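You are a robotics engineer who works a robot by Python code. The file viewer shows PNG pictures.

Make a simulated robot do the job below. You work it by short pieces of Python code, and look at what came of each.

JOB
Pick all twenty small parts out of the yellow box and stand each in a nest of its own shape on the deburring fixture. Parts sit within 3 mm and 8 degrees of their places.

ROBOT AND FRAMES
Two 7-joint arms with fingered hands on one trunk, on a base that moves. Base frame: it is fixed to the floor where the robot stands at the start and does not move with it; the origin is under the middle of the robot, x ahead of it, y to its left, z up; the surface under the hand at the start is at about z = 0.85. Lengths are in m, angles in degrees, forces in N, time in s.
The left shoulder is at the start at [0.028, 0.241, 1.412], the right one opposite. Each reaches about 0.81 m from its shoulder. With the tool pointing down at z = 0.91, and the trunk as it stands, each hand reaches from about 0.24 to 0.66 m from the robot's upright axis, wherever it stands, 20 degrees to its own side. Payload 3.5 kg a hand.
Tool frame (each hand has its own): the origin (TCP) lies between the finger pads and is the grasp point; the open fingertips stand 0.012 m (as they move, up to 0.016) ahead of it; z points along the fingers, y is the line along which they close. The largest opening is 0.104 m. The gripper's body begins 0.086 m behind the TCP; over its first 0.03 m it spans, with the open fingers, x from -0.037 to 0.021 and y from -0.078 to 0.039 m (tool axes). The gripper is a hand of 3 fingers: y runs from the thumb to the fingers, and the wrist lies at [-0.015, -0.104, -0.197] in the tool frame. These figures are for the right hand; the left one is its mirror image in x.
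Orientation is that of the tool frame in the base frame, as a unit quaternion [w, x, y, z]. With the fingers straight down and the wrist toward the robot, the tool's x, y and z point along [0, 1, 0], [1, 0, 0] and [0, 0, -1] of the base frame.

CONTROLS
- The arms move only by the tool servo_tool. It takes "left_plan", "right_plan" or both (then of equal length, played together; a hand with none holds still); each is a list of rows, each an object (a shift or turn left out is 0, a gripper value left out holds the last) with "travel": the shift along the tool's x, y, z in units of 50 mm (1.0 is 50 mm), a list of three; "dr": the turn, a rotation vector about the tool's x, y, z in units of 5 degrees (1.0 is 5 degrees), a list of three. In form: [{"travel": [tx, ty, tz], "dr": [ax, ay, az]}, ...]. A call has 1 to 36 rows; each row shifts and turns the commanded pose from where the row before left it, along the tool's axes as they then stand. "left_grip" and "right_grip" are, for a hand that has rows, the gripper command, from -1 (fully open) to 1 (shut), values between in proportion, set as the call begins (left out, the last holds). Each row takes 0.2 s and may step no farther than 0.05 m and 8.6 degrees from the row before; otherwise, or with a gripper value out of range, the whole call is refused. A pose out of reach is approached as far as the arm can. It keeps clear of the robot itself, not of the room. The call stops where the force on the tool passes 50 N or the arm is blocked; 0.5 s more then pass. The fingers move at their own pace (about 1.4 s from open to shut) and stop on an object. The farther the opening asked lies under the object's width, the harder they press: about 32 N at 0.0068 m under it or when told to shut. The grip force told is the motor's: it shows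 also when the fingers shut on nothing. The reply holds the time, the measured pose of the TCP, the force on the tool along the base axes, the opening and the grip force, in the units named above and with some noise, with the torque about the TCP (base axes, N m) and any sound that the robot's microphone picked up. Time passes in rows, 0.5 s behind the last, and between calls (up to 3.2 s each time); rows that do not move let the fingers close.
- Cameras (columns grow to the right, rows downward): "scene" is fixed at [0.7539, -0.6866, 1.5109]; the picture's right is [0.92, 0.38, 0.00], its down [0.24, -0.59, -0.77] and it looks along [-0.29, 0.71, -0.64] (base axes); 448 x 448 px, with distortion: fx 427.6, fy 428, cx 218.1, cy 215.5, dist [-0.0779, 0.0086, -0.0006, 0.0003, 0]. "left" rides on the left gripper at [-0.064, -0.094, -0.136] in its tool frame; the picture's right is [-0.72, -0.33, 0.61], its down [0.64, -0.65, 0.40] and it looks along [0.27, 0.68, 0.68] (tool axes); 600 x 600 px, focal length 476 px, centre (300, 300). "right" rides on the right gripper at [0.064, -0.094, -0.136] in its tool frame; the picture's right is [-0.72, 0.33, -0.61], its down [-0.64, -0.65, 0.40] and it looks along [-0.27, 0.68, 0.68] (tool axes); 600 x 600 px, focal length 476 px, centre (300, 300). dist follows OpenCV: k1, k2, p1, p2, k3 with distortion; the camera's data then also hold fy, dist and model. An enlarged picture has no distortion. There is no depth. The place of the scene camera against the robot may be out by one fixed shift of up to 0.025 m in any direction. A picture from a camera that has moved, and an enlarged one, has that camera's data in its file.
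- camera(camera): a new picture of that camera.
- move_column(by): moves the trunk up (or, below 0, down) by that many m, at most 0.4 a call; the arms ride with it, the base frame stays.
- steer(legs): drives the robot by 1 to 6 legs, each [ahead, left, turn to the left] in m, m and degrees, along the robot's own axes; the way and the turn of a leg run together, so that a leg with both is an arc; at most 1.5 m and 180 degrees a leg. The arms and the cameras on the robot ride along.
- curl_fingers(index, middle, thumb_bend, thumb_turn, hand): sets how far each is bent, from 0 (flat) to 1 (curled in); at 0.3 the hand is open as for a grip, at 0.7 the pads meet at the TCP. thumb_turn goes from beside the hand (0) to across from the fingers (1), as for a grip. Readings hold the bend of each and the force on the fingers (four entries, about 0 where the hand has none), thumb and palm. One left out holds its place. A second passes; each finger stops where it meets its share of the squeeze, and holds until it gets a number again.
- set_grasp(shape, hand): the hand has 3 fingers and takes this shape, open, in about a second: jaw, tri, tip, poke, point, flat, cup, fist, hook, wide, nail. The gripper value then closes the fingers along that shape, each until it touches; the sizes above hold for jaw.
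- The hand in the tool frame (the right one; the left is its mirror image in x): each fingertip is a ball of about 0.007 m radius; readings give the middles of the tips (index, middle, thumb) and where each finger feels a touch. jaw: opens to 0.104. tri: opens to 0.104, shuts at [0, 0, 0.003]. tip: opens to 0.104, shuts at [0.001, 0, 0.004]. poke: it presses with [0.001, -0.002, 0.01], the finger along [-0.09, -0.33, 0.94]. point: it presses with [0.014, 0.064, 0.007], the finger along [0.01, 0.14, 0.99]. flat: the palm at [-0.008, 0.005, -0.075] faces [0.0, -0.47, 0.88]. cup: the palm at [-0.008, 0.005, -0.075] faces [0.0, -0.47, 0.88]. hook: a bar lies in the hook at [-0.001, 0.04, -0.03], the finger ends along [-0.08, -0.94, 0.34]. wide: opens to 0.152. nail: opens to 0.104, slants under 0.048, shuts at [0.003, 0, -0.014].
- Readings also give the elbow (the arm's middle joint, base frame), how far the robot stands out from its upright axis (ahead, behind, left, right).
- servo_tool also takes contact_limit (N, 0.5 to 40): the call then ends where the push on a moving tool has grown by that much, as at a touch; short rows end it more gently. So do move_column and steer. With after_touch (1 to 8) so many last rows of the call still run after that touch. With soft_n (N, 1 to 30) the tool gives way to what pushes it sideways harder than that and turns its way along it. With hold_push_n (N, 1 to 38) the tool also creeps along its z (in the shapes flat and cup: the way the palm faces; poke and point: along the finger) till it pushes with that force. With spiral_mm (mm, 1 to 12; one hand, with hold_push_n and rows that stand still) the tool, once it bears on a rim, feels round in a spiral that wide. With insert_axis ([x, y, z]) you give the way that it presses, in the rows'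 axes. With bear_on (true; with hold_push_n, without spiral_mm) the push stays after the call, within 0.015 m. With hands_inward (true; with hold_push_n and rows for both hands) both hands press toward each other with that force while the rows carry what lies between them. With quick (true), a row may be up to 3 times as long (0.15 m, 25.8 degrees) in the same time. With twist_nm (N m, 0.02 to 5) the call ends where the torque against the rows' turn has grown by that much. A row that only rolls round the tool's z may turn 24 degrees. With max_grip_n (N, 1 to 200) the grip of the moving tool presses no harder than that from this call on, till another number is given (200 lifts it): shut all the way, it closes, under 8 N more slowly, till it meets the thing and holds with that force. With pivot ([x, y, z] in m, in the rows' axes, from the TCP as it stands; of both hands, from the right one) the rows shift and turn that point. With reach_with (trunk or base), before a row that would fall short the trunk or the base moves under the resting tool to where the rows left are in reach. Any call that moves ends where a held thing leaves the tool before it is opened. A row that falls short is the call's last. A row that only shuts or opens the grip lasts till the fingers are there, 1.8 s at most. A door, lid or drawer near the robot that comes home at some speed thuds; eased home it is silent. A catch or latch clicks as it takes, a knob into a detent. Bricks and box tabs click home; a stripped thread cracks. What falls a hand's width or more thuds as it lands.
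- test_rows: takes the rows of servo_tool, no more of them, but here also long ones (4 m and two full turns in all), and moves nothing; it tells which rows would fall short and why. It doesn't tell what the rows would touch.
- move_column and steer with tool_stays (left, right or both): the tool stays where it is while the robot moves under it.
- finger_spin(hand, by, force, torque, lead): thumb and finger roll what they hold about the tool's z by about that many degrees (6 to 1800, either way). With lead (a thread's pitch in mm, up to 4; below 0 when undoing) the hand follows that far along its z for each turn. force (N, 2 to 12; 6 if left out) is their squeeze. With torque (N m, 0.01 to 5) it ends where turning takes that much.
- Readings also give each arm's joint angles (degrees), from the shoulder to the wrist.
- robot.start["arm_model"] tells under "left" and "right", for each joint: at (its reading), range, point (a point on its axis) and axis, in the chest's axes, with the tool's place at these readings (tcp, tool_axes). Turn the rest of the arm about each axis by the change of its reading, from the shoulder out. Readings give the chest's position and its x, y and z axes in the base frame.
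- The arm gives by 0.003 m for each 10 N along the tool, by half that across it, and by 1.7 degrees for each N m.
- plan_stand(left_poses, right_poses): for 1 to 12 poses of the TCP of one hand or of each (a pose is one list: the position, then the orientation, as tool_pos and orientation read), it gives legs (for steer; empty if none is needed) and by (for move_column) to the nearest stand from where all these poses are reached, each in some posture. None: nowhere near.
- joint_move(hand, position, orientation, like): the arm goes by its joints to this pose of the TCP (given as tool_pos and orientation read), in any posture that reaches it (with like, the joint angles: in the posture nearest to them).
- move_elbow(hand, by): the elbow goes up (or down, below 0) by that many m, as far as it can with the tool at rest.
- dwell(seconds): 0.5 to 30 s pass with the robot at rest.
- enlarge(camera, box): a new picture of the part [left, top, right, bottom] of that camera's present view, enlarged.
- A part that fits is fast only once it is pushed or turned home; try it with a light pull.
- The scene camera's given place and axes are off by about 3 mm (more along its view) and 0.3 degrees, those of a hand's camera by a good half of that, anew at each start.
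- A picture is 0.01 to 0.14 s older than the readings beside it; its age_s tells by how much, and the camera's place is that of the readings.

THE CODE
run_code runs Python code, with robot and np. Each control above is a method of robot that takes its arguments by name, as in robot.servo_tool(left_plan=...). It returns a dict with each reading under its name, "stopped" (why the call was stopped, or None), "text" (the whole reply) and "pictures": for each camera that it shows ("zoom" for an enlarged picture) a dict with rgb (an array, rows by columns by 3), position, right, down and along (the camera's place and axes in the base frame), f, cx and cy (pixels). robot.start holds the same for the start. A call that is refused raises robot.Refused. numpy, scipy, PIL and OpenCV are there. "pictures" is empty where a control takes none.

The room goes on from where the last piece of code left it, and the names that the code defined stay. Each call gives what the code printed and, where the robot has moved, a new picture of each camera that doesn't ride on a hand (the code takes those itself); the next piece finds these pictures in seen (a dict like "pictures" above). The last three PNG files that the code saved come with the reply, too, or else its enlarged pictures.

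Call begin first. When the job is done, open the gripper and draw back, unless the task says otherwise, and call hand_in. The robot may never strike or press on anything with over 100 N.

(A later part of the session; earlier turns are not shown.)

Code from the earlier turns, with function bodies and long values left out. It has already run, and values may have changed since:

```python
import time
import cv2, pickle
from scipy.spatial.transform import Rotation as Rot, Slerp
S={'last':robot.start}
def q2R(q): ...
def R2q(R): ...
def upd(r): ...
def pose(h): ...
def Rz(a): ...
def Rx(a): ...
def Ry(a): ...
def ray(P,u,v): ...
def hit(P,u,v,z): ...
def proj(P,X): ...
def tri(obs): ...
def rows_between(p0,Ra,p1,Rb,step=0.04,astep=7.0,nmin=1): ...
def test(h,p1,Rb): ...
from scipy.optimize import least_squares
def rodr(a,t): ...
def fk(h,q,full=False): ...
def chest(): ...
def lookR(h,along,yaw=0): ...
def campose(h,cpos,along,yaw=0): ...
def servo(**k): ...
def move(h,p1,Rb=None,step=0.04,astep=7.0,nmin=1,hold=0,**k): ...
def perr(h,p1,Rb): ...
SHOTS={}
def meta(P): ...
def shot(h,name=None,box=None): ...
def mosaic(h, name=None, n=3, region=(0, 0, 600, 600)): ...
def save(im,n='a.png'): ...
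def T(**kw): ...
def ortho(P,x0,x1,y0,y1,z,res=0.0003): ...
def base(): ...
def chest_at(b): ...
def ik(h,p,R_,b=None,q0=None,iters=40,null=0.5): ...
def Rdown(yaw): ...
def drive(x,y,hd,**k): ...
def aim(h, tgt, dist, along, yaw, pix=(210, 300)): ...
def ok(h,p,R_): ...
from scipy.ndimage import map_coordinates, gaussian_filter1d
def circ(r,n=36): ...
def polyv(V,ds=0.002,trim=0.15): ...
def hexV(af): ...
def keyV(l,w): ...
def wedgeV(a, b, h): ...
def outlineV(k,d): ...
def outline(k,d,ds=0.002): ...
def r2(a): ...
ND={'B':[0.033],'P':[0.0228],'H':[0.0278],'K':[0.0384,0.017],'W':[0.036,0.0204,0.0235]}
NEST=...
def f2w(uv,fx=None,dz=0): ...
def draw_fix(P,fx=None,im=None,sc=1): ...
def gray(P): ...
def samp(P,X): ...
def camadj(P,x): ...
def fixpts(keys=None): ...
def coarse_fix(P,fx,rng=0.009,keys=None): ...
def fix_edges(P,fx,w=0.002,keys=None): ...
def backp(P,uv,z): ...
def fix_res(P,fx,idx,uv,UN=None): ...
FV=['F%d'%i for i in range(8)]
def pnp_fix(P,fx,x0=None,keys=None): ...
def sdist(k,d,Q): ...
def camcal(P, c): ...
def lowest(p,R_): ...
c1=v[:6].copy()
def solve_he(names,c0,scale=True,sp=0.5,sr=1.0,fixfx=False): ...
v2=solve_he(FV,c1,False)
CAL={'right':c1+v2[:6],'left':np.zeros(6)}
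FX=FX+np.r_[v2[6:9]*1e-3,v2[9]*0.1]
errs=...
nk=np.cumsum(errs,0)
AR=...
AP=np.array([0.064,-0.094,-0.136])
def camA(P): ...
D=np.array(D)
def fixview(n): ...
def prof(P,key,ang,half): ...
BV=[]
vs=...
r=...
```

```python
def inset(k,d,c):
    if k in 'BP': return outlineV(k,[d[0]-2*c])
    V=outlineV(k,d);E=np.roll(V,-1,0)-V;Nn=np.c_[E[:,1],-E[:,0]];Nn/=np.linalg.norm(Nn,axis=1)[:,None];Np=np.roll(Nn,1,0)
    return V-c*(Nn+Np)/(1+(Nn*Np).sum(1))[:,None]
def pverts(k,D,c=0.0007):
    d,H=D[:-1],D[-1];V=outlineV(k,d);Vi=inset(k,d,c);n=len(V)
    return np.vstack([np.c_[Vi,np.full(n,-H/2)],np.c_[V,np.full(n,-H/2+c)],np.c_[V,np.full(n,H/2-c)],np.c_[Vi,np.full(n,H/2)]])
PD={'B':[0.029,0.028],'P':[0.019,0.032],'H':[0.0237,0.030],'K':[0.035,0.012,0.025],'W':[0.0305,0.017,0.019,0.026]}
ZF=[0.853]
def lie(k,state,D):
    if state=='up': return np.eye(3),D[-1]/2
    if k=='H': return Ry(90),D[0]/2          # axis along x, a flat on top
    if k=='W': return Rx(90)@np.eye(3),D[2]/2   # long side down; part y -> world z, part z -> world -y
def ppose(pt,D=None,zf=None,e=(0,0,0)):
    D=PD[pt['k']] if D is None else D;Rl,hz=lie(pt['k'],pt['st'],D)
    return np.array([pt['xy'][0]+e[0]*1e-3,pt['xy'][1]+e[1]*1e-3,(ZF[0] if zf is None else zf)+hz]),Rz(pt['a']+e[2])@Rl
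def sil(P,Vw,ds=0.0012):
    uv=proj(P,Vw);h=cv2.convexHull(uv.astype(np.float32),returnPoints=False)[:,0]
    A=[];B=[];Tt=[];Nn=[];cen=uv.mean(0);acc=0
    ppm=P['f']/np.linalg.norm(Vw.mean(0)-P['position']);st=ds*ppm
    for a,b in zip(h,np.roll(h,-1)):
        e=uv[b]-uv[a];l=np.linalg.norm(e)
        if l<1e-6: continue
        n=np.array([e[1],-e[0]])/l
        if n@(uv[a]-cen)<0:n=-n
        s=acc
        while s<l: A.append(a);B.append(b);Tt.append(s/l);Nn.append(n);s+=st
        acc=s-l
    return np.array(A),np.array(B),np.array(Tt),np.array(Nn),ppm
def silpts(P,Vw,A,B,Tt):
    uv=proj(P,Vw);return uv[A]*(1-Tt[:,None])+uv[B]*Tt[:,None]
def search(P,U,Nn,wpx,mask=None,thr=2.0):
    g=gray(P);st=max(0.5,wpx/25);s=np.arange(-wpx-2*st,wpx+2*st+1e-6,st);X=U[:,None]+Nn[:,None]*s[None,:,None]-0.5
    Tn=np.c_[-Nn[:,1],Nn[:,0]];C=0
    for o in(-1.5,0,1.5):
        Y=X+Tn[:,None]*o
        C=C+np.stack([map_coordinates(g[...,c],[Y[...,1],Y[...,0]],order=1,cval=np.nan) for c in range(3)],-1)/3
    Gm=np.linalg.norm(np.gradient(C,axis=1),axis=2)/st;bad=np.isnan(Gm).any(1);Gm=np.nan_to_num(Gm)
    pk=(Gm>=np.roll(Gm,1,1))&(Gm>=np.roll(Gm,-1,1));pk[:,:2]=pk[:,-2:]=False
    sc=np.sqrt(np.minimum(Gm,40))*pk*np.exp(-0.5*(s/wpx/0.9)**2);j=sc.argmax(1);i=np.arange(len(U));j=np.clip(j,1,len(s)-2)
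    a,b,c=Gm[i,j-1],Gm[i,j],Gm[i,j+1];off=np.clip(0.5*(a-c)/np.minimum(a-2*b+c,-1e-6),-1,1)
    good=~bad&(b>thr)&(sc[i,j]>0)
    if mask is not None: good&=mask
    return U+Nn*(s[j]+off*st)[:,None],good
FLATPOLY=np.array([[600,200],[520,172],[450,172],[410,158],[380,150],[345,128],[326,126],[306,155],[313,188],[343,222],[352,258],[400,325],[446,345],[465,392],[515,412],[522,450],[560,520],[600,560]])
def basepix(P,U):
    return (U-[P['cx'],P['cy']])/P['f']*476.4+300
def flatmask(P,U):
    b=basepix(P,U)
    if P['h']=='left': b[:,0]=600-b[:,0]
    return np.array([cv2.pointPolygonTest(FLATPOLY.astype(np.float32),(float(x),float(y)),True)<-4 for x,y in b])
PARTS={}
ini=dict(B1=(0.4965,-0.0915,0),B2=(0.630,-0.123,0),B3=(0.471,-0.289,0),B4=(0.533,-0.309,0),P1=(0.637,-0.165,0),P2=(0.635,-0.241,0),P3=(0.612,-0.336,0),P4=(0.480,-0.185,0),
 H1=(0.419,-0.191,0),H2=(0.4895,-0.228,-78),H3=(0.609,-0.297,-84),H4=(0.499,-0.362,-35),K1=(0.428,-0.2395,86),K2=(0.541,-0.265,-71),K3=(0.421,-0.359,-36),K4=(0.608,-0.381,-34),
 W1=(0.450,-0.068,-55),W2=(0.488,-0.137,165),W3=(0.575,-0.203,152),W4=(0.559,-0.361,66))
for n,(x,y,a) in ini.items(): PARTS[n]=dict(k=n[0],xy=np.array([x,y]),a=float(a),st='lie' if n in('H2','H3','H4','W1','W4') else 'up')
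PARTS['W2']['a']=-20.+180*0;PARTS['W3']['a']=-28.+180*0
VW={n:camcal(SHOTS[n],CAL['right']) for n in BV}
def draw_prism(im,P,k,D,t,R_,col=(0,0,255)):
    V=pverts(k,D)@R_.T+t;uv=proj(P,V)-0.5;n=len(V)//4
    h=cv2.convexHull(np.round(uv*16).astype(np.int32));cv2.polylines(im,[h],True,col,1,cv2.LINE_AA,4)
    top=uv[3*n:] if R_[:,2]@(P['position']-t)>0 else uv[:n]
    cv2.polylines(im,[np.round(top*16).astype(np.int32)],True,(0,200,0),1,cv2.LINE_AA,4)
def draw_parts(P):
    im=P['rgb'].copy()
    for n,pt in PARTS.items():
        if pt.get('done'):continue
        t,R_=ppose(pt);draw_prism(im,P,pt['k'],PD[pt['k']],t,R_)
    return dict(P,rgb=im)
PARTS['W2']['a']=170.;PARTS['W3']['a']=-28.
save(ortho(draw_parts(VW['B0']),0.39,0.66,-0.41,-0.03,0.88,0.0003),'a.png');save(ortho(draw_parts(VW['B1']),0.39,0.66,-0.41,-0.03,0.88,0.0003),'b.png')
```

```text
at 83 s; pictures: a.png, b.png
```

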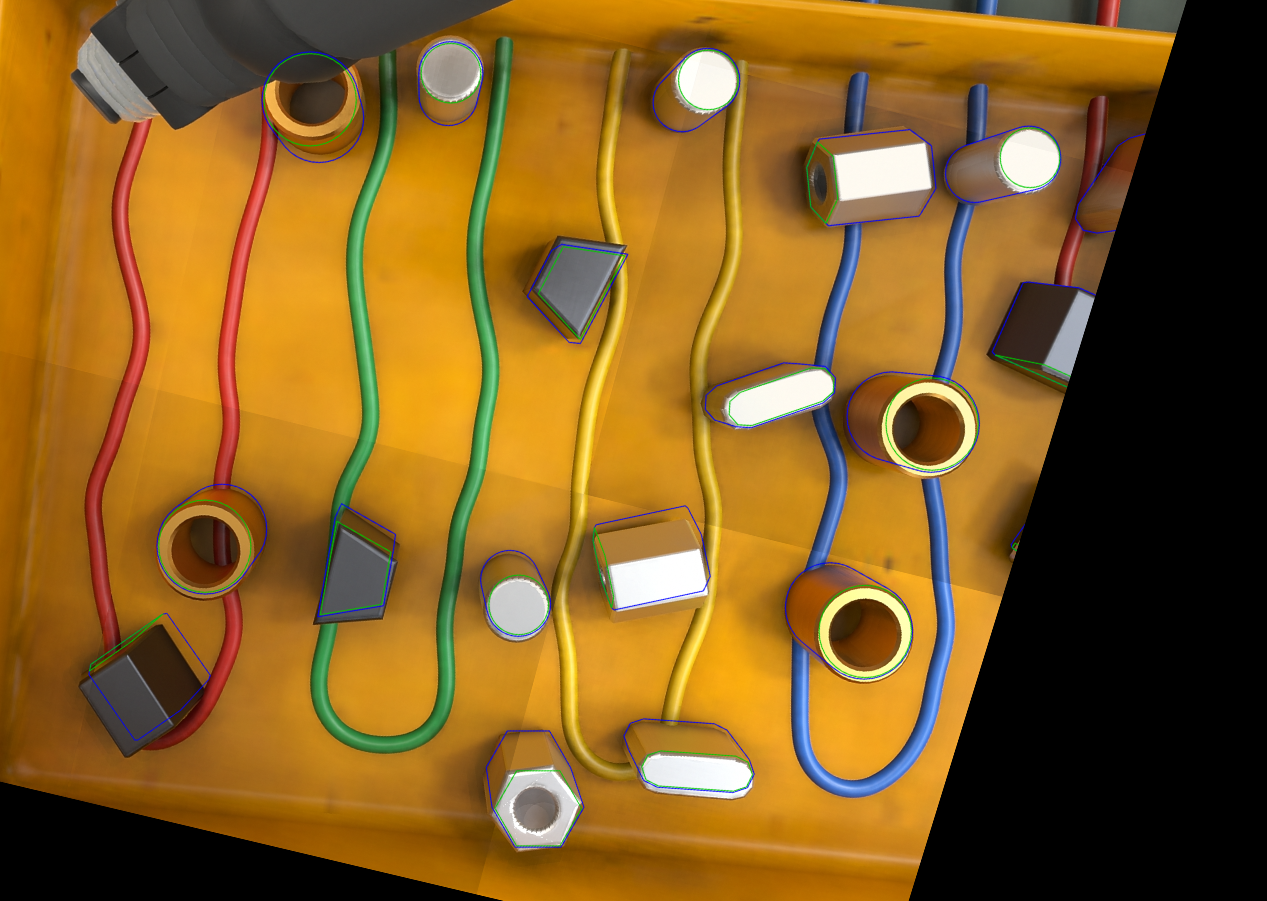

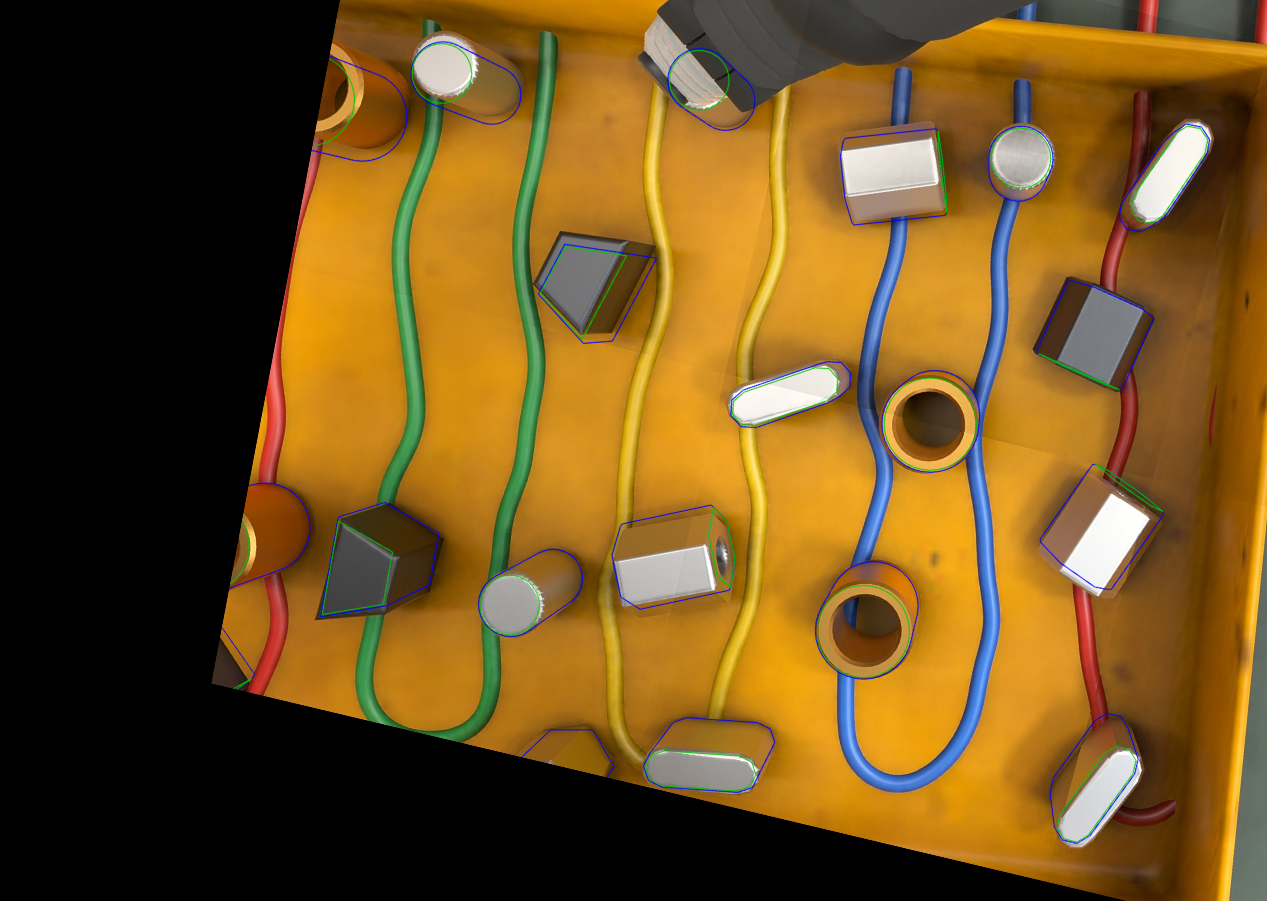

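```python
PARTS['W1']['xy']=np.array([0.4465,-0.0675]);PARTS['B2']['xy'][0]=0.6325;PARTS['H2']['xy'][0]=0.4875;PARTS['H4']['xy'][0]=0.4975;PARTS['W3']['xy'][0]=0.577;PARTS['H3']['xy'][0]=0.6105
def collect(P,k,D,t,R_,w,maskf=flatmask,ds=0.0012):
    Vw=pverts(k,D)@R_.T+t
    if ((Vw-P['position'])@P['along']).min()<0.03: return None
    A,B,Tt,Nn,ppm=sil(P,Vw,ds);U=silpts(P,Vw,A,B,Tt)
    E,good=search(P,U,Nn,w*ppm,maskf(P,U) if maskf else None)
    if good.sum()<8: return None
    return A[good],B[good],Tt[good],Nn[good],E[good],ppm
def silres(P,k,D,t,R_,o):
    A,B,Tt,Nn,E,ppm=o;return ((silpts(P,pverts(k,D)@R_.T+t,A,B,Tt)-E)*Nn).sum(1)/ppm*1000
def rob(f,s): f=f/s;return np.sign(f)*np.sqrt(np.log1p(f*f))
from scipy.sparse import lil_matrix
def joint_fit(VW,ws=(0.003,0.002,0.0015,0.001),dims=True,names=None,adj=True):
    names=names or [n for n in PARTS if not PARTS[n].get('done')];vn=list(VW);ks='BPHKW';do=np.cumsum([0]+[len(PD[k]) for k in ks]);nd=do[-1]
    for w in ws:
        ob=[]
        for a,n in enumerate(names):
            pt=PARTS[n];t,R_=ppose(pt)
            for b,vv in enumerate(vn):
                o=collect(VW[vv],pt['k'],PD[pt['k']],t,R_,w)
                if o is not None: ob.append((a,b,o))
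        o1=nd+1;o2=o1+3*len(names);nv=o2+6*len(vn)
        def unpack(v): return {k:np.array(PD[k])+v[do[i]:do[i+1]]*1e-3 for i,k in enumerate(ks)},ZF[0]+v[nd]*1e-3
        pw=np.r_[np.full(nd+1,0.3 if dims else 1e3),np.full(3*len(names),0.02),np.tile([2,2,2,1,1,1],len(vn))*(0.7 if adj else 1e3)]
        def res(v,raw=False):
            Ds,zf=unpack(v);Ps=[camadj(VW[vv],v[o2+6*b:o2+6*b+6]*1e-3) for b,vv in enumerate(vn)];out=[]
            for a,b,o in ob:
                pt=PARTS[names[a]];D=Ds[pt['k']];t,R_=ppose(pt,D,zf,v[o1+3*a:o1+3*a+3]);f=silres(Ps[b],pt['k'],D,t,R_,o);out.append(f if raw else rob(f,max(0.2,w*150))*0.5)
            return out if raw else np.concatenate(out+[v*pw])
        m=sum(len(o[0]) for _,_,o in ob);J=lil_matrix((m+nv,nv),dtype=int);r0=0
        for a,b,o in ob:
            l=len(o[0]);i=ks.index(PARTS[names[a]]['k']);J[r0:r0+l,do[i]:do[i+1]]=1;J[r0:r0+l,nd]=1;J[r0:r0+l,o1+3*a:o1+3*a+3]=1;J[r0:r0+l,o2+6*b:o2+6*b+6]=1;r0+=l
        for i in range(nv):J[m+i,i]=1
        s=least_squares(res,np.zeros(nv),jac_sparsity=J,max_nfev=15);v=s.x;raw=res(v,True)
        Ds,zf=unpack(v);PD.update({k:list(d) for k,d in Ds.items()});ZF[0]=zf
        for a,n in enumerate(names):
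            e=v[o1+3*a:o1+3*a+3];PARTS[n]['xy']=PARTS[n]['xy']+e[:2]*1e-3
            if n[0] not in 'BP':PARTS[n]['a']+=e[2]
        for b,vv in enumerate(vn): VW[vv]=camadj(VW[vv],v[o2+6*b:o2+6*b+6]*1e-3)
    for a,n in enumerate(names):
        f=np.concatenate([r_ for (aa,b,o),r_ in zip(ob,raw) if aa==a]+[[9]]);print(n,PARTS[n]['xy'],round(PARTS[n]['a'],1),len(f),np.median(np.abs(f)).round(2))
t=time.time();joint_fit(VW);print({k:np.array(d)*1000 for k,d in PD.items()},ZF,time.time()-t)
for n in BV: print(n,(VW[n]['position']-camcal(SHOTS[n],CAL['right'])['position'])*1000)
save(ortho(draw_parts(VW['B3']),0.39,0.68,-0.41,-0.03,0.88,0.0003),'a.png');save(ortho(draw_parts(VW['B2']),0.39,0.68,-0.41,-0.03,0.88,0.0003),'b.png')
```

```text
B1 [ 0.4964 -0.0916] 0.0 475 0.11
B2 [ 0.6345 -0.1238] 0.0 404 0.07
B3 [ 0.4715 -0.2892] 0.0 627 0.12
B4 [ 0.533  -0.3082] 0.0 593 0.12
P1 [ 0.64   -0.1652] 0.0 347 0.06
P2 [ 0.6365 -0.2405] 0.0 308 0.07
P3 [ 0.6129 -0.336 ] 0.0 427 0.17
P4 [ 0.4802 -0.1848] 0.0 400 0.11
H1 [ 0.4202 -0.1904] 7.4 418 0.08
H2 [ 0.4872 -0.2282] -79.7 642 0.1
H3 [ 0.6108 -0.296 ] -82.2 581 0.08
H4 [ 0.4965 -0.3611] -33.4 405 0.08
K1 [ 0.4283 -0.2392] 84.6 498 0.26
K2 [ 0.5417 -0.2644] -73.4 519 0.24
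K3 [ 0.4203 -0.3597] -38.3 304 0.15
K4 [ 0.609  -0.3816] -34.1 354 0.15
W1 [ 0.4474 -0.0661] -57.0 449 0.12
W2 [ 0.4871 -0.1376] 165.3 525 0.07
W3 [ 0.5786 -0.2022] -27.1 575 0.04
W4 [ 0.5596 -0.3601] 64.5 483 0.1
{'B': array([29.8075, 27.092 ]), 'P': array([19.922 , 30.1551]), 'H': array([24.5532, 29.4242]), 'K': array([35.6494, 11.9435, 25.5703]), 'W': array([31.6935, 17.9113, 19.6692, 27.5458])} [np.float64(0.853154968226008)] 43.25635051727295
B0 [ 0.8779 -0.4723  0.1535]
B1 [ 0.2894  0.2942 -0.1827]
B2 [ 0.316  -0.5709 -0.2067]
B3 [-0.5528  0.9297 -0.2682]
B4 [0.0911 0.0941 0.8017]
B5 [-1.0246 -0.2721 -0.3038]
at 83 s; pictures: a.png, b.png
```

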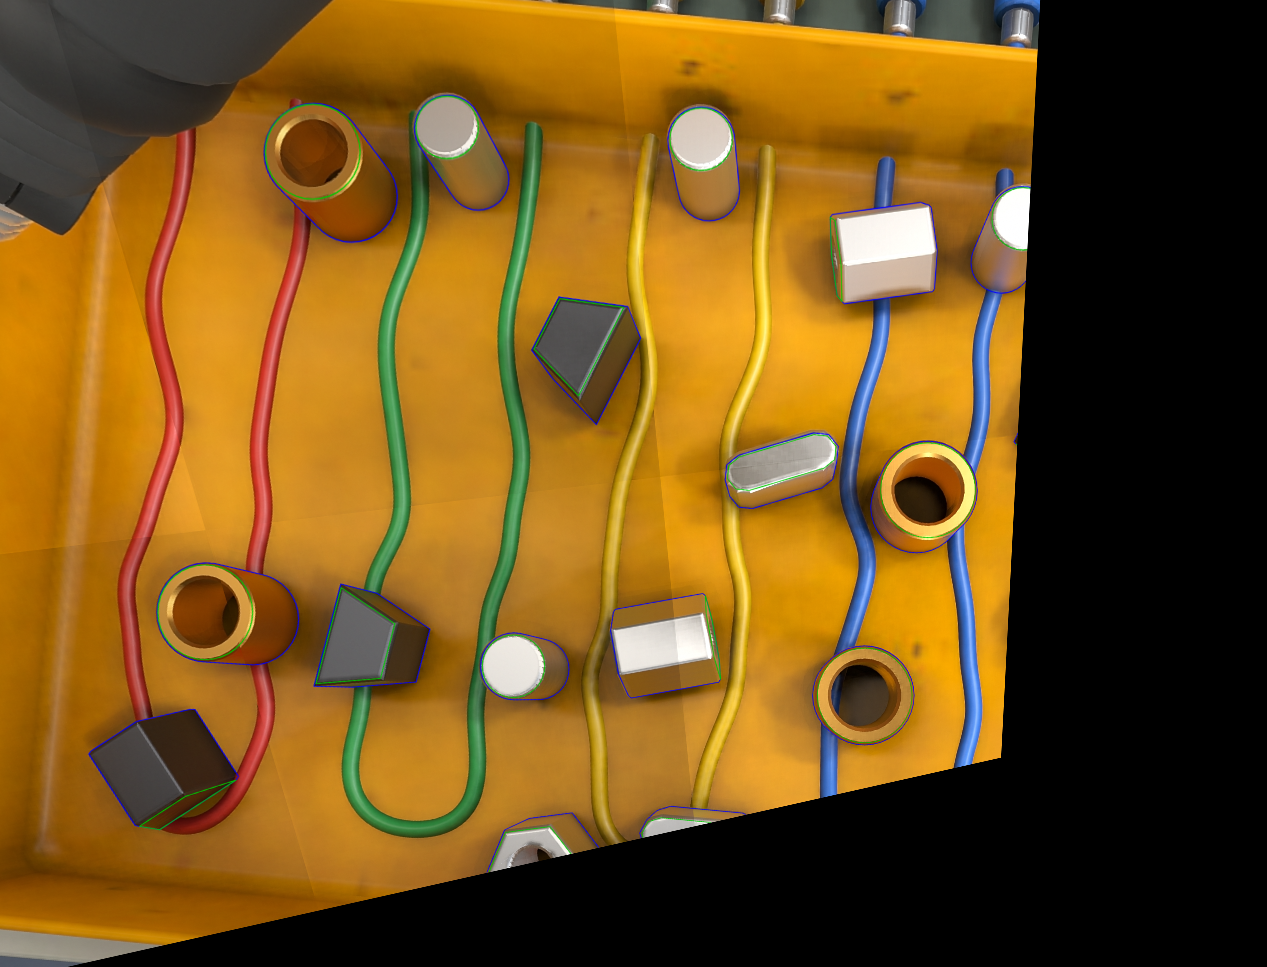

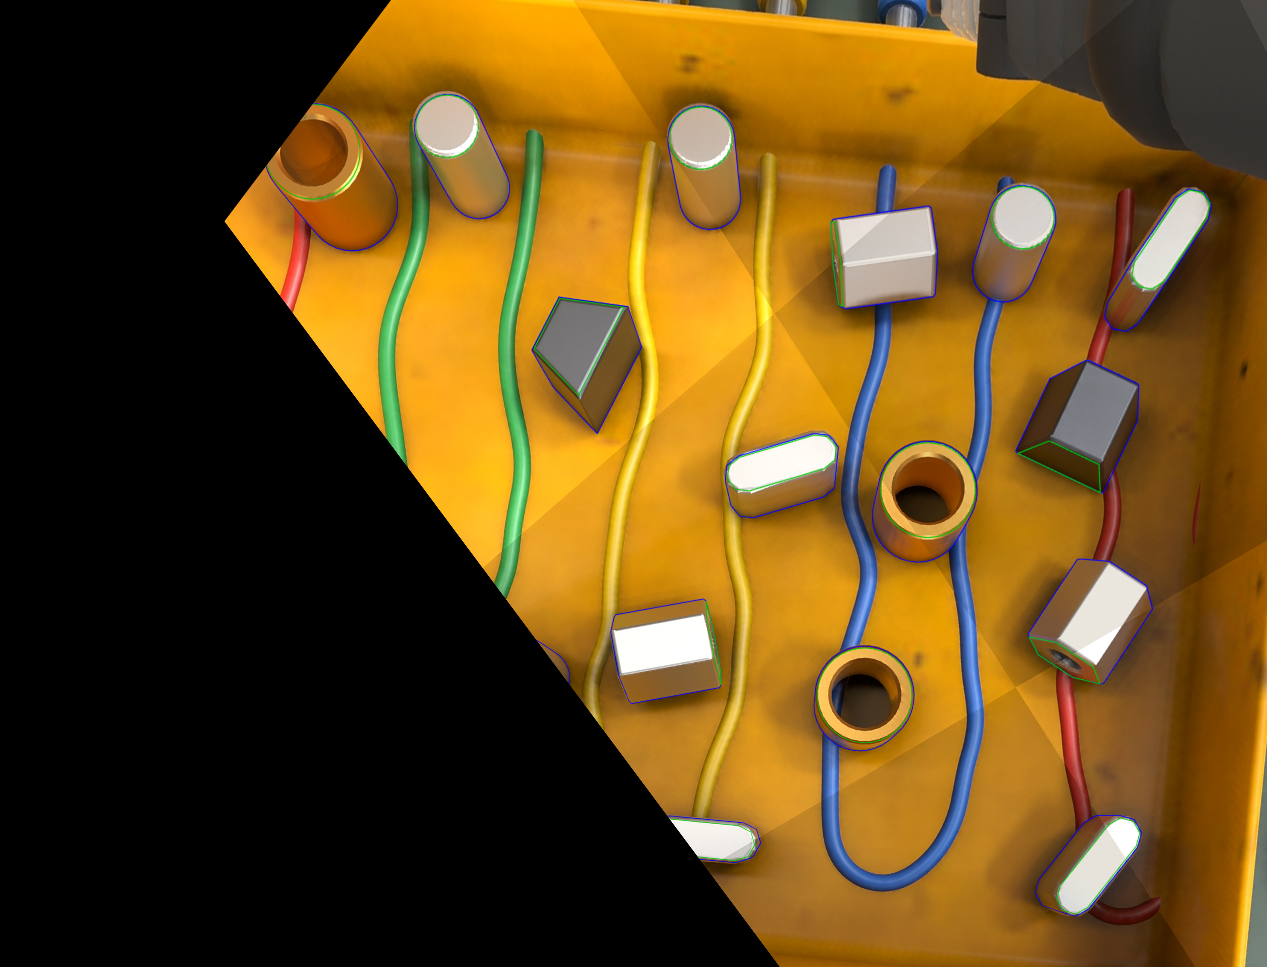

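```python
PD['K']=[0.036,0.013,0.025]
joint_fit(VW,ws=(0.001,0.0008),names=['K1','K2','K3','K4'],adj=False);print(np.array(PD['K'])*1000,ZF)
def crop(P,X,half=0.03,size=400):
    uv=proj(P,X)[0];s=half*P['f']/np.linalg.norm(X-P['position'])
    M=np.array([[size/2/s,0,size/2-uv[0]*size/2/s],[0,size/2/s,size/2-uv[1]*size/2/s]]);return cv2.warpAffine(P['rgb'],M,(size,size),flags=cv2.INTER_CUBIC)
ims=[]
for vv in('B1','B2','B4'):
    D=draw_parts(VW[vv]);ims.append(np.hstack([crop(D,ppose(PARTS[n])[0],0.028,300) for n in('K1','K2','K3','K4')]))
save(np.vstack(ims),'a.png')
a=ortho(VW['B0'],0.36,0.70,-0.44,0.0,0.895,0.0004).astype(float);b=ortho(VW['B3'],0.36,0.70,-0.44,0.0,0.895,0.0004);c=ortho(VW['B1'],0.36,0.70,-0.44,0.0,0.895,0.0004)
save(((a+b+c)/np.maximum(1,(a.sum(2)>0)*1+(b.sum(2)>0)+(c.sum(2)>0))[...,None]).astype(np.uint8),'b.png')
```

```text
K1 [ 0.4284 -0.2393] 84.9 499 0.15
K2 [ 0.5419 -0.2644] -73.2 517 0.23
K3 [ 0.4203 -0.3596] -38.7 292 0.11
K4 [ 0.6091 -0.3814] -34.0 356 0.21
[35.798  12.3646 25.4721] [np.float64(0.8530271245552127)]
at 83 s; pictures: a.png, b.png
```

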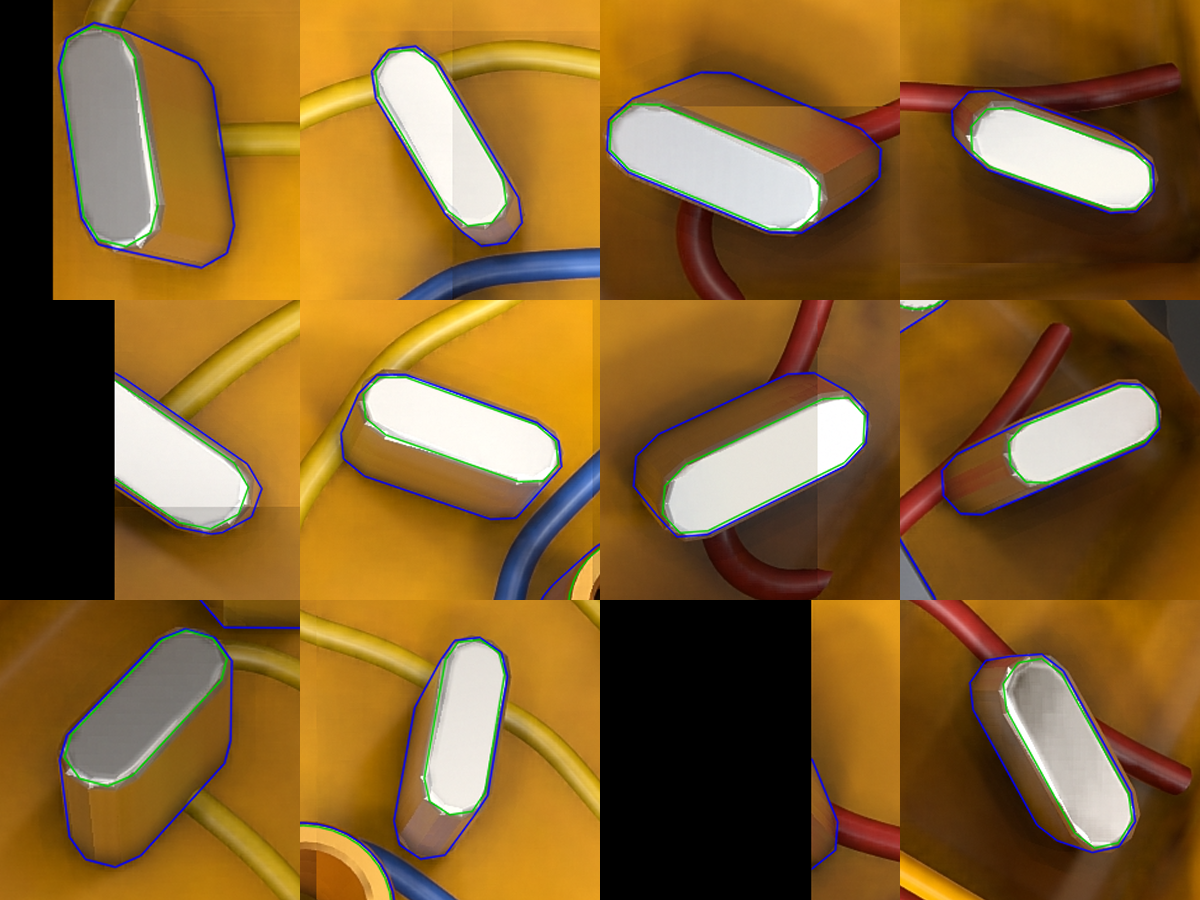

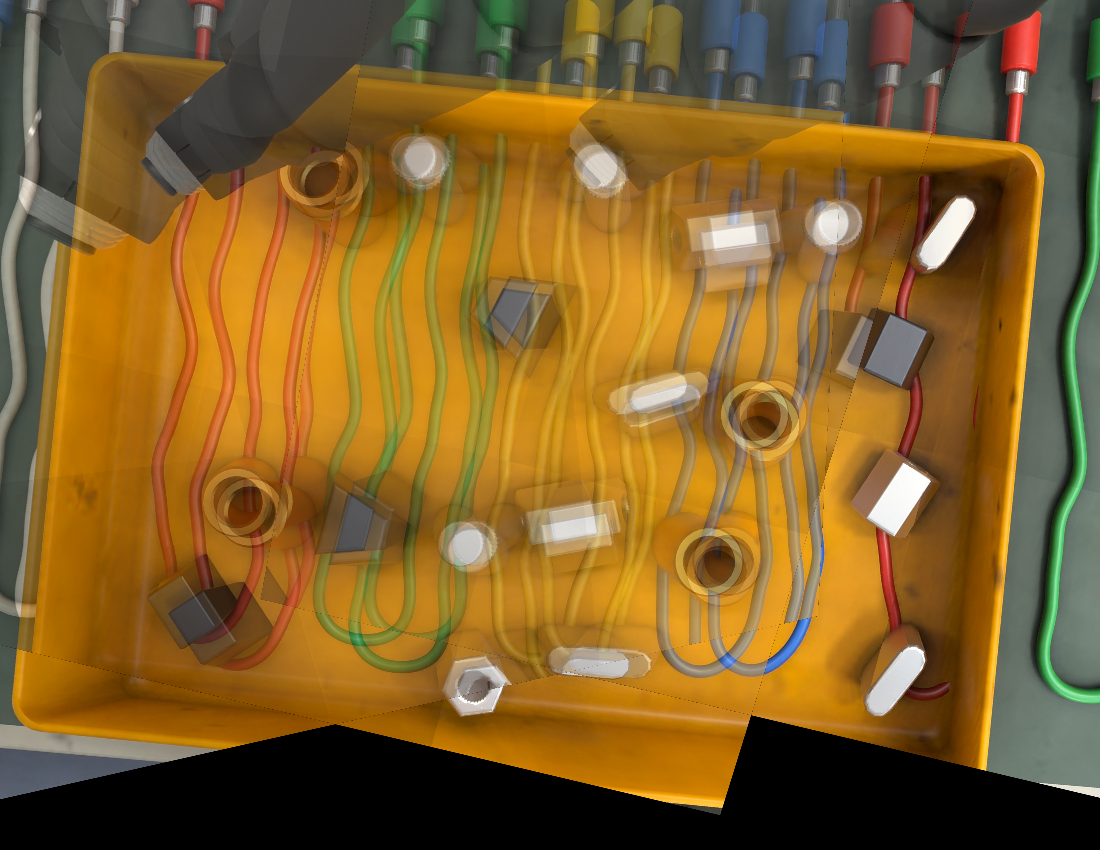

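```python
PD['K']=[0.036,0.013,0.025];PD['P']=[0.020,0.030];PD['B']=[0.0298,0.0275];PD['H']=[0.02455,0.030];PD['W']=[0.0318,0.018,0.0199,0.0275];ZF[0]=0.853
for n in('box0','box2','box3'): VW[n]=camcal(SHOTS[n],CAL['right'])
BOX=np.array([0.5295,-0.2155,0.904,-5.5,0.266,0.376])
def boxpts(b):
    P_,N_=polyv(np.array([[-1,-1],[1,-1],[1,1],[-1,1]])*b[4:6]/2,0.01,0.1) if 0 else (None,None)
    t=np.linspace(-0.85,0.85,25);o=np.ones(25);Pp=np.vstack([np.c_[t,-o],np.c_[o,t],np.c_[t,o],np.c_[-o,t]])*b[4:6]/2
    Nn=np.repeat([[0,-1],[1,0],[0,1],[-1,0]],25,0)
    return np.c_[Pp@r2(b[3]).T+b[:2],np.full(100,b[2])],np.c_[Nn@r2(b[3]).T,np.zeros(100)]
for w in(0.008,0.004,0.002):
    ob=[]
    for n,P in VW.items():
        X,Nw=boxpts(BOX);U=proj(P,X);Nn=proj(P,X+Nw*1e-3)-U;ppm=np.linalg.norm(Nn,axis=1).mean()*1e3;Nn/=np.linalg.norm(Nn,axis=1)[:,None]
        inside=((X-P['position'])*Nw).sum(1)>0.03
        E,good=search(P,U,Nn,w*ppm,flatmask(P,U)&inside,thr=8);ob.append((P,good,E,Nn,ppm))
    f=lambda v:np.concatenate([(((proj(P,boxpts(BOX+v*[1e-3,1e-3,1e-3,.1,1e-3,1e-3])[0])-E)*Nn).sum(1)/ppm*1e3)[g] for P,g,E,Nn,ppm in ob])
    s=least_squares(f,np.zeros(6),loss='cauchy',f_scale=0.7);BOX=BOX+s.x*[1e-3,1e-3,1e-3,.1,1e-3,1e-3]
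print(BOX,np.median(np.abs(s.fun)),len(s.fun))
for n,pt in PARTS.items():
    l=(pt['xy']-BOX[:2])@r2(BOX[3]);print(n,'to outer walls',np.round((BOX[4:6]/2-np.abs(l))*1000,1))
r=upd(robot.set_grasp(shape='jaw',hand='right'))
r=move('right',[0.55,-0.20,1.06],Rdown(20),hold=1)
for g in(-1,-0.5,0,0.2,0.4,0.6,0.8,1):
    r=servo(right_plan=[{'travel':[0,0,0]}]*8,right_grip=g);print(g,r['right_width'],r['right_bend'],r['right_fingertips'])
```

```text
[ 0.5252 -0.2152  0.908  -5.6655  0.2655  0.3755] 0.14637629764049165 388
B1 to outer walls [91.9 67.5]
B2 to outer walls [33. 86.]
B3 to outer walls [ 86.6 108.8]
B4 to outer walls [115.8  96. ]
P1 to outer walls [ 23.4 126.6]
P2 to outer walls [ 19.5 173.6]
P3 to outer walls [33.6 76.3]
P4 to outer walls [ 84.9 161.9]
H1 to outer walls [ 25.8 173.4]
H2 to outer walls [ 96.2 171.2]
H3 to outer walls [ 39.6 115.9]
H4 to outer walls [118.6  39.8]
K1 to outer walls [ 38.8 154.3]
K2 to outer walls [111.3 140.5]
K3 to outer walls [42.6 33.8]
K4 to outer walls [32.9 30.7]
W1 to outer walls [40.6 47. ]
W2 to outer walls [ 87.2 114.3]
W3 to outer walls [ 80.9 169.5]
W4 to outer walls [84.2 47. ]
-1 0.0953 [0.3, 0.3, 0.35, 0.97] [[0.0054, 0.0593, 0.0026], [-0.0112, 0.0586, 0.004], [-0.0001, -0.0588, 0.0014]]
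-0.5 0.0796 [0.4, 0.4, 0.4, 0.99] [[0.0062, 0.0458, 0.0044], [-0.0114, 0.0465, 0.0033], [-0.0003, -0.0469, 0.0026]]
0 0.0515 [0.5, 0.5, 0.5, 1.0] [[0.0058, 0.0338, 0.003], [-0.0108, 0.0324, 0.0037], [0.0001, -0.034, 0.0031]]
0.2 0.0418 [0.54, 0.54, 0.54, 1.0] [[0.0059, 0.0279, 0.0041], [-0.0115, 0.0282, 0.0038], [0.001, -0.0288, 0.0029]]
0.4 0.03 [0.58, 0.58, 0.58, 1.0] [[0.0053, 0.0226, 0.0041], [-0.0109, 0.0231, 0.0038], [-0.0003, -0.0225, 0.0032]]
0.6 0.0205 [0.63, 0.62, 0.62, 1.0] [[0.0056, 0.0163, 0.0036], [-0.0116, 0.0165, 0.0038], [0.0002, -0.0182, 0.0035]]
0.8 0.0106 [0.66, 0.66, 0.66, 1.0] [[0.0055, 0.0118, 0.0038], [-0.0106, 0.0123, 0.0043], [0.0, -0.0132, 0.0028]]
1 0.0 [0.72, 0.71, 0.72, 1.0] [[0.0055, -0.0007, 0.0018], [-0.0095, 0.0026, 0.0028], [-0.0021, 0.0025, -0.0004]]
at 103 s; pictures: scene
```

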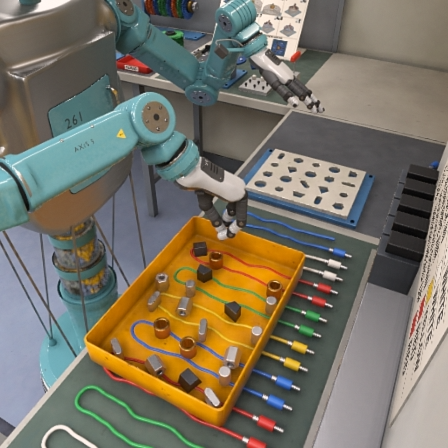

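```python
def gval(w): return float(np.clip(1-2*w/0.104,-1,1))
ST={'travel':[0,0,0]}
def grip(h,w,n=6,**k): return servo(**{h+'_plan':[ST]*n,h+'_grip':gval(w)},**k)
r=grip('right',0.036)
r=move('right',[0.55,-0.10,1.0],Rdown(0),hold=3)
P=shot('right');im=P['rgb'].copy();p,R_=pose('right');Q=camcal(P,CAL['right']);draw_prism(im,Q,'B',PD['B'],p+R_@[-0.002,0,0.008],R_);save(im,'a.png')
for al,yaw in [([0.0,-1,-0.5],0),([0.2,-1,-0.6],0),([0.3,-1,-0.4],0),([0.0,-1,-0.3],0)]:
    for yw in(-30,0,30):
        pp,RR=aim('left',[0.55,-0.10,1.03],0.36,al,yw,(390,300));print(al,yw,pp,RR[:,2],int(ik('left',pp,RR,q0=[40,35,-20,90,35,-75,25.])[2]),lowest(pp,RR))
```

```text
[0.0, -1, -0.5] -30 [0.6138 0.0741 1.0855] [-0.5648 -0.3961 -0.7239] -19 1.0486267805342209
[0.0, -1, -0.5] 0 [0.5912 0.0867 1.0604] [-0.7243 -0.5506 -0.415 ] -8 1.0161746493628132
[0.0, -1, -0.5] 30 [0.5575 0.0926 1.0487] [-0.6898 -0.72   -0.0761] 21 0.980770085969916
[0.2, -1, -0.6] -30 [0.5838 0.0748 1.1062] [-0.4153 -0.3931 -0.8204] 25 1.077786486708778
[0.2, -1, -0.6] 0 [0.5631 0.0868 1.0792] [-0.5913 -0.5919 -0.5478] 27 1.039459851257152
[0.2, -1, -0.6] 30 [0.5307 0.0897 1.0635] [-0.5781 -0.7856 -0.2206] 33 1.0036592823943935
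[0.3, -1, -0.4] -30 [0.5677 0.0833 1.0899] [-0.2408 -0.4968 -0.8338] 32 1.0609777862132148
[0.3, -1, -0.4] 0 [0.5528 0.0916 1.058 ] [-0.4682 -0.6664 -0.5802] 31 1.0117131681516727
[0.3, -1, -0.4] 30 [0.5242 0.0918 1.036 ] [-0.5214 -0.82   -0.2362] 34 0.9876145414910522
[0.0, -1, -0.3] -30 [0.6167 0.0789 1.0623] [-0.5055 -0.4961 -0.7059] -25 1.020756847250528
[0.0, -1, -0.3] 0 [0.5975 0.0877 1.033 ] [-0.7046 -0.5893 -0.3953] -32 0.9800243826607005
[0.0, -1, -0.3] 30 [0.5656 0.0925 1.0168] [-0.7148 -0.6986 -0.031 ] -4 0.9689599320065151
at 108 s; pictures: scene, a.png
```

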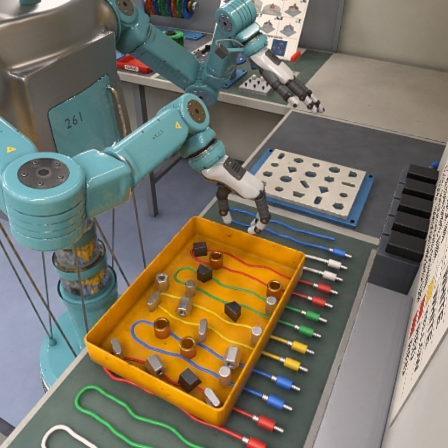

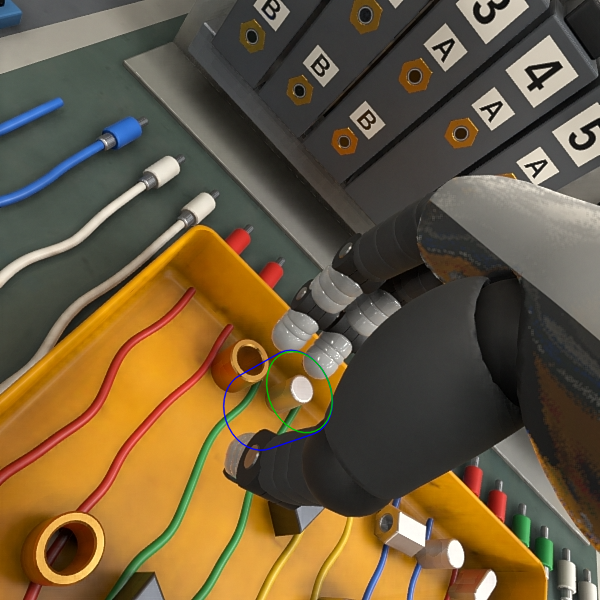

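```python
r=move('right',[0.55,-0.12,1.03],Rdown(0),hold=1)
pp,RR=aim('left',[0.55,-0.12,1.06],0.42,[0.3,-1,-0.3],-15,(390,300));print(pp,test('left',pp,RR)['text'])
if ok('left',pp,RR):
    r=move('left',pp,RR,hold=3)
    HV=[]
    def handview(nm):
        M=mosaic('left',nm,n=1,region=(270,130,570,430));M['rt']=pose('right');M['tips']=S['last']['right_fingertips'];return M
    def planeview(P,ax,off=0,res=0.0003):
        p,R_=P['rt'];a=np.arange(-0.11,0.11,res);z=np.arange(-0.16,0.03,res);A,Z=np.meshgrid(a,z)
        X=np.zeros(A.shape+(3,));X[...,ax]=A;X[...,2]=Z;X[...,1-ax]=off
        uv=proj(P,(X.reshape(-1,3)@R_.T+p)).reshape(A.shape+(2,)).astype(np.float32)-0.5
        im=cv2.remap(P['rgb'],uv[...,0],uv[...,1],cv2.INTER_LINEAR)
        for g in np.arange(-0.1,0.101,0.02): cv2.line(im,(int((g+0.11)/res),0),(int((g+0.11)/res),len(z)),(0,0,255) if abs(g)<1e-6 else (255,0,0),1)
        for g in np.arange(-0.14,0.03,0.02): cv2.line(im,(0,int((g+0.16)/res)),(len(a),int((g+0.16)/res)),(0,0,255) if abs(g)<1e-6 else (255,0,0),1)
        return im
    al=SHOTS and camA(shot('left'))[:,2]
    # turn the right hand so that the view is square to its x axis
    c=shot('left')['position'];d=np.array([0.55,-0.12,1.06])-c;az=np.degrees(np.arctan2(d[1],d[0]));print(d,az)
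    r=move('right',[0.55,-0.12,1.03],Rdown(az+90),hold=3);M=handview('hs');save(planeview(M,1),'a.png')
    if ok('right',[0.55,-0.12,1.03],Rdown(az+180)):
        r=move('right',[0.55,-0.12,1.03],Rdown(az+180),hold=3);M=handview('hf');save(planeview(M,0,0.03),'b.png')
```

```text
[0.5571 0.1273 1.1103] every row is in reach
left fingertips at the last pose, as now bent (base frame): [[0.593, 0.067, 1.182], [0.615, 0.058, 1.171], [0.561, 0.108, 1.192]]
[ 0.0398 -0.3967 -0.1308] -84.27081733700534
at 117 s; pictures: scene, a.png, b.png
```

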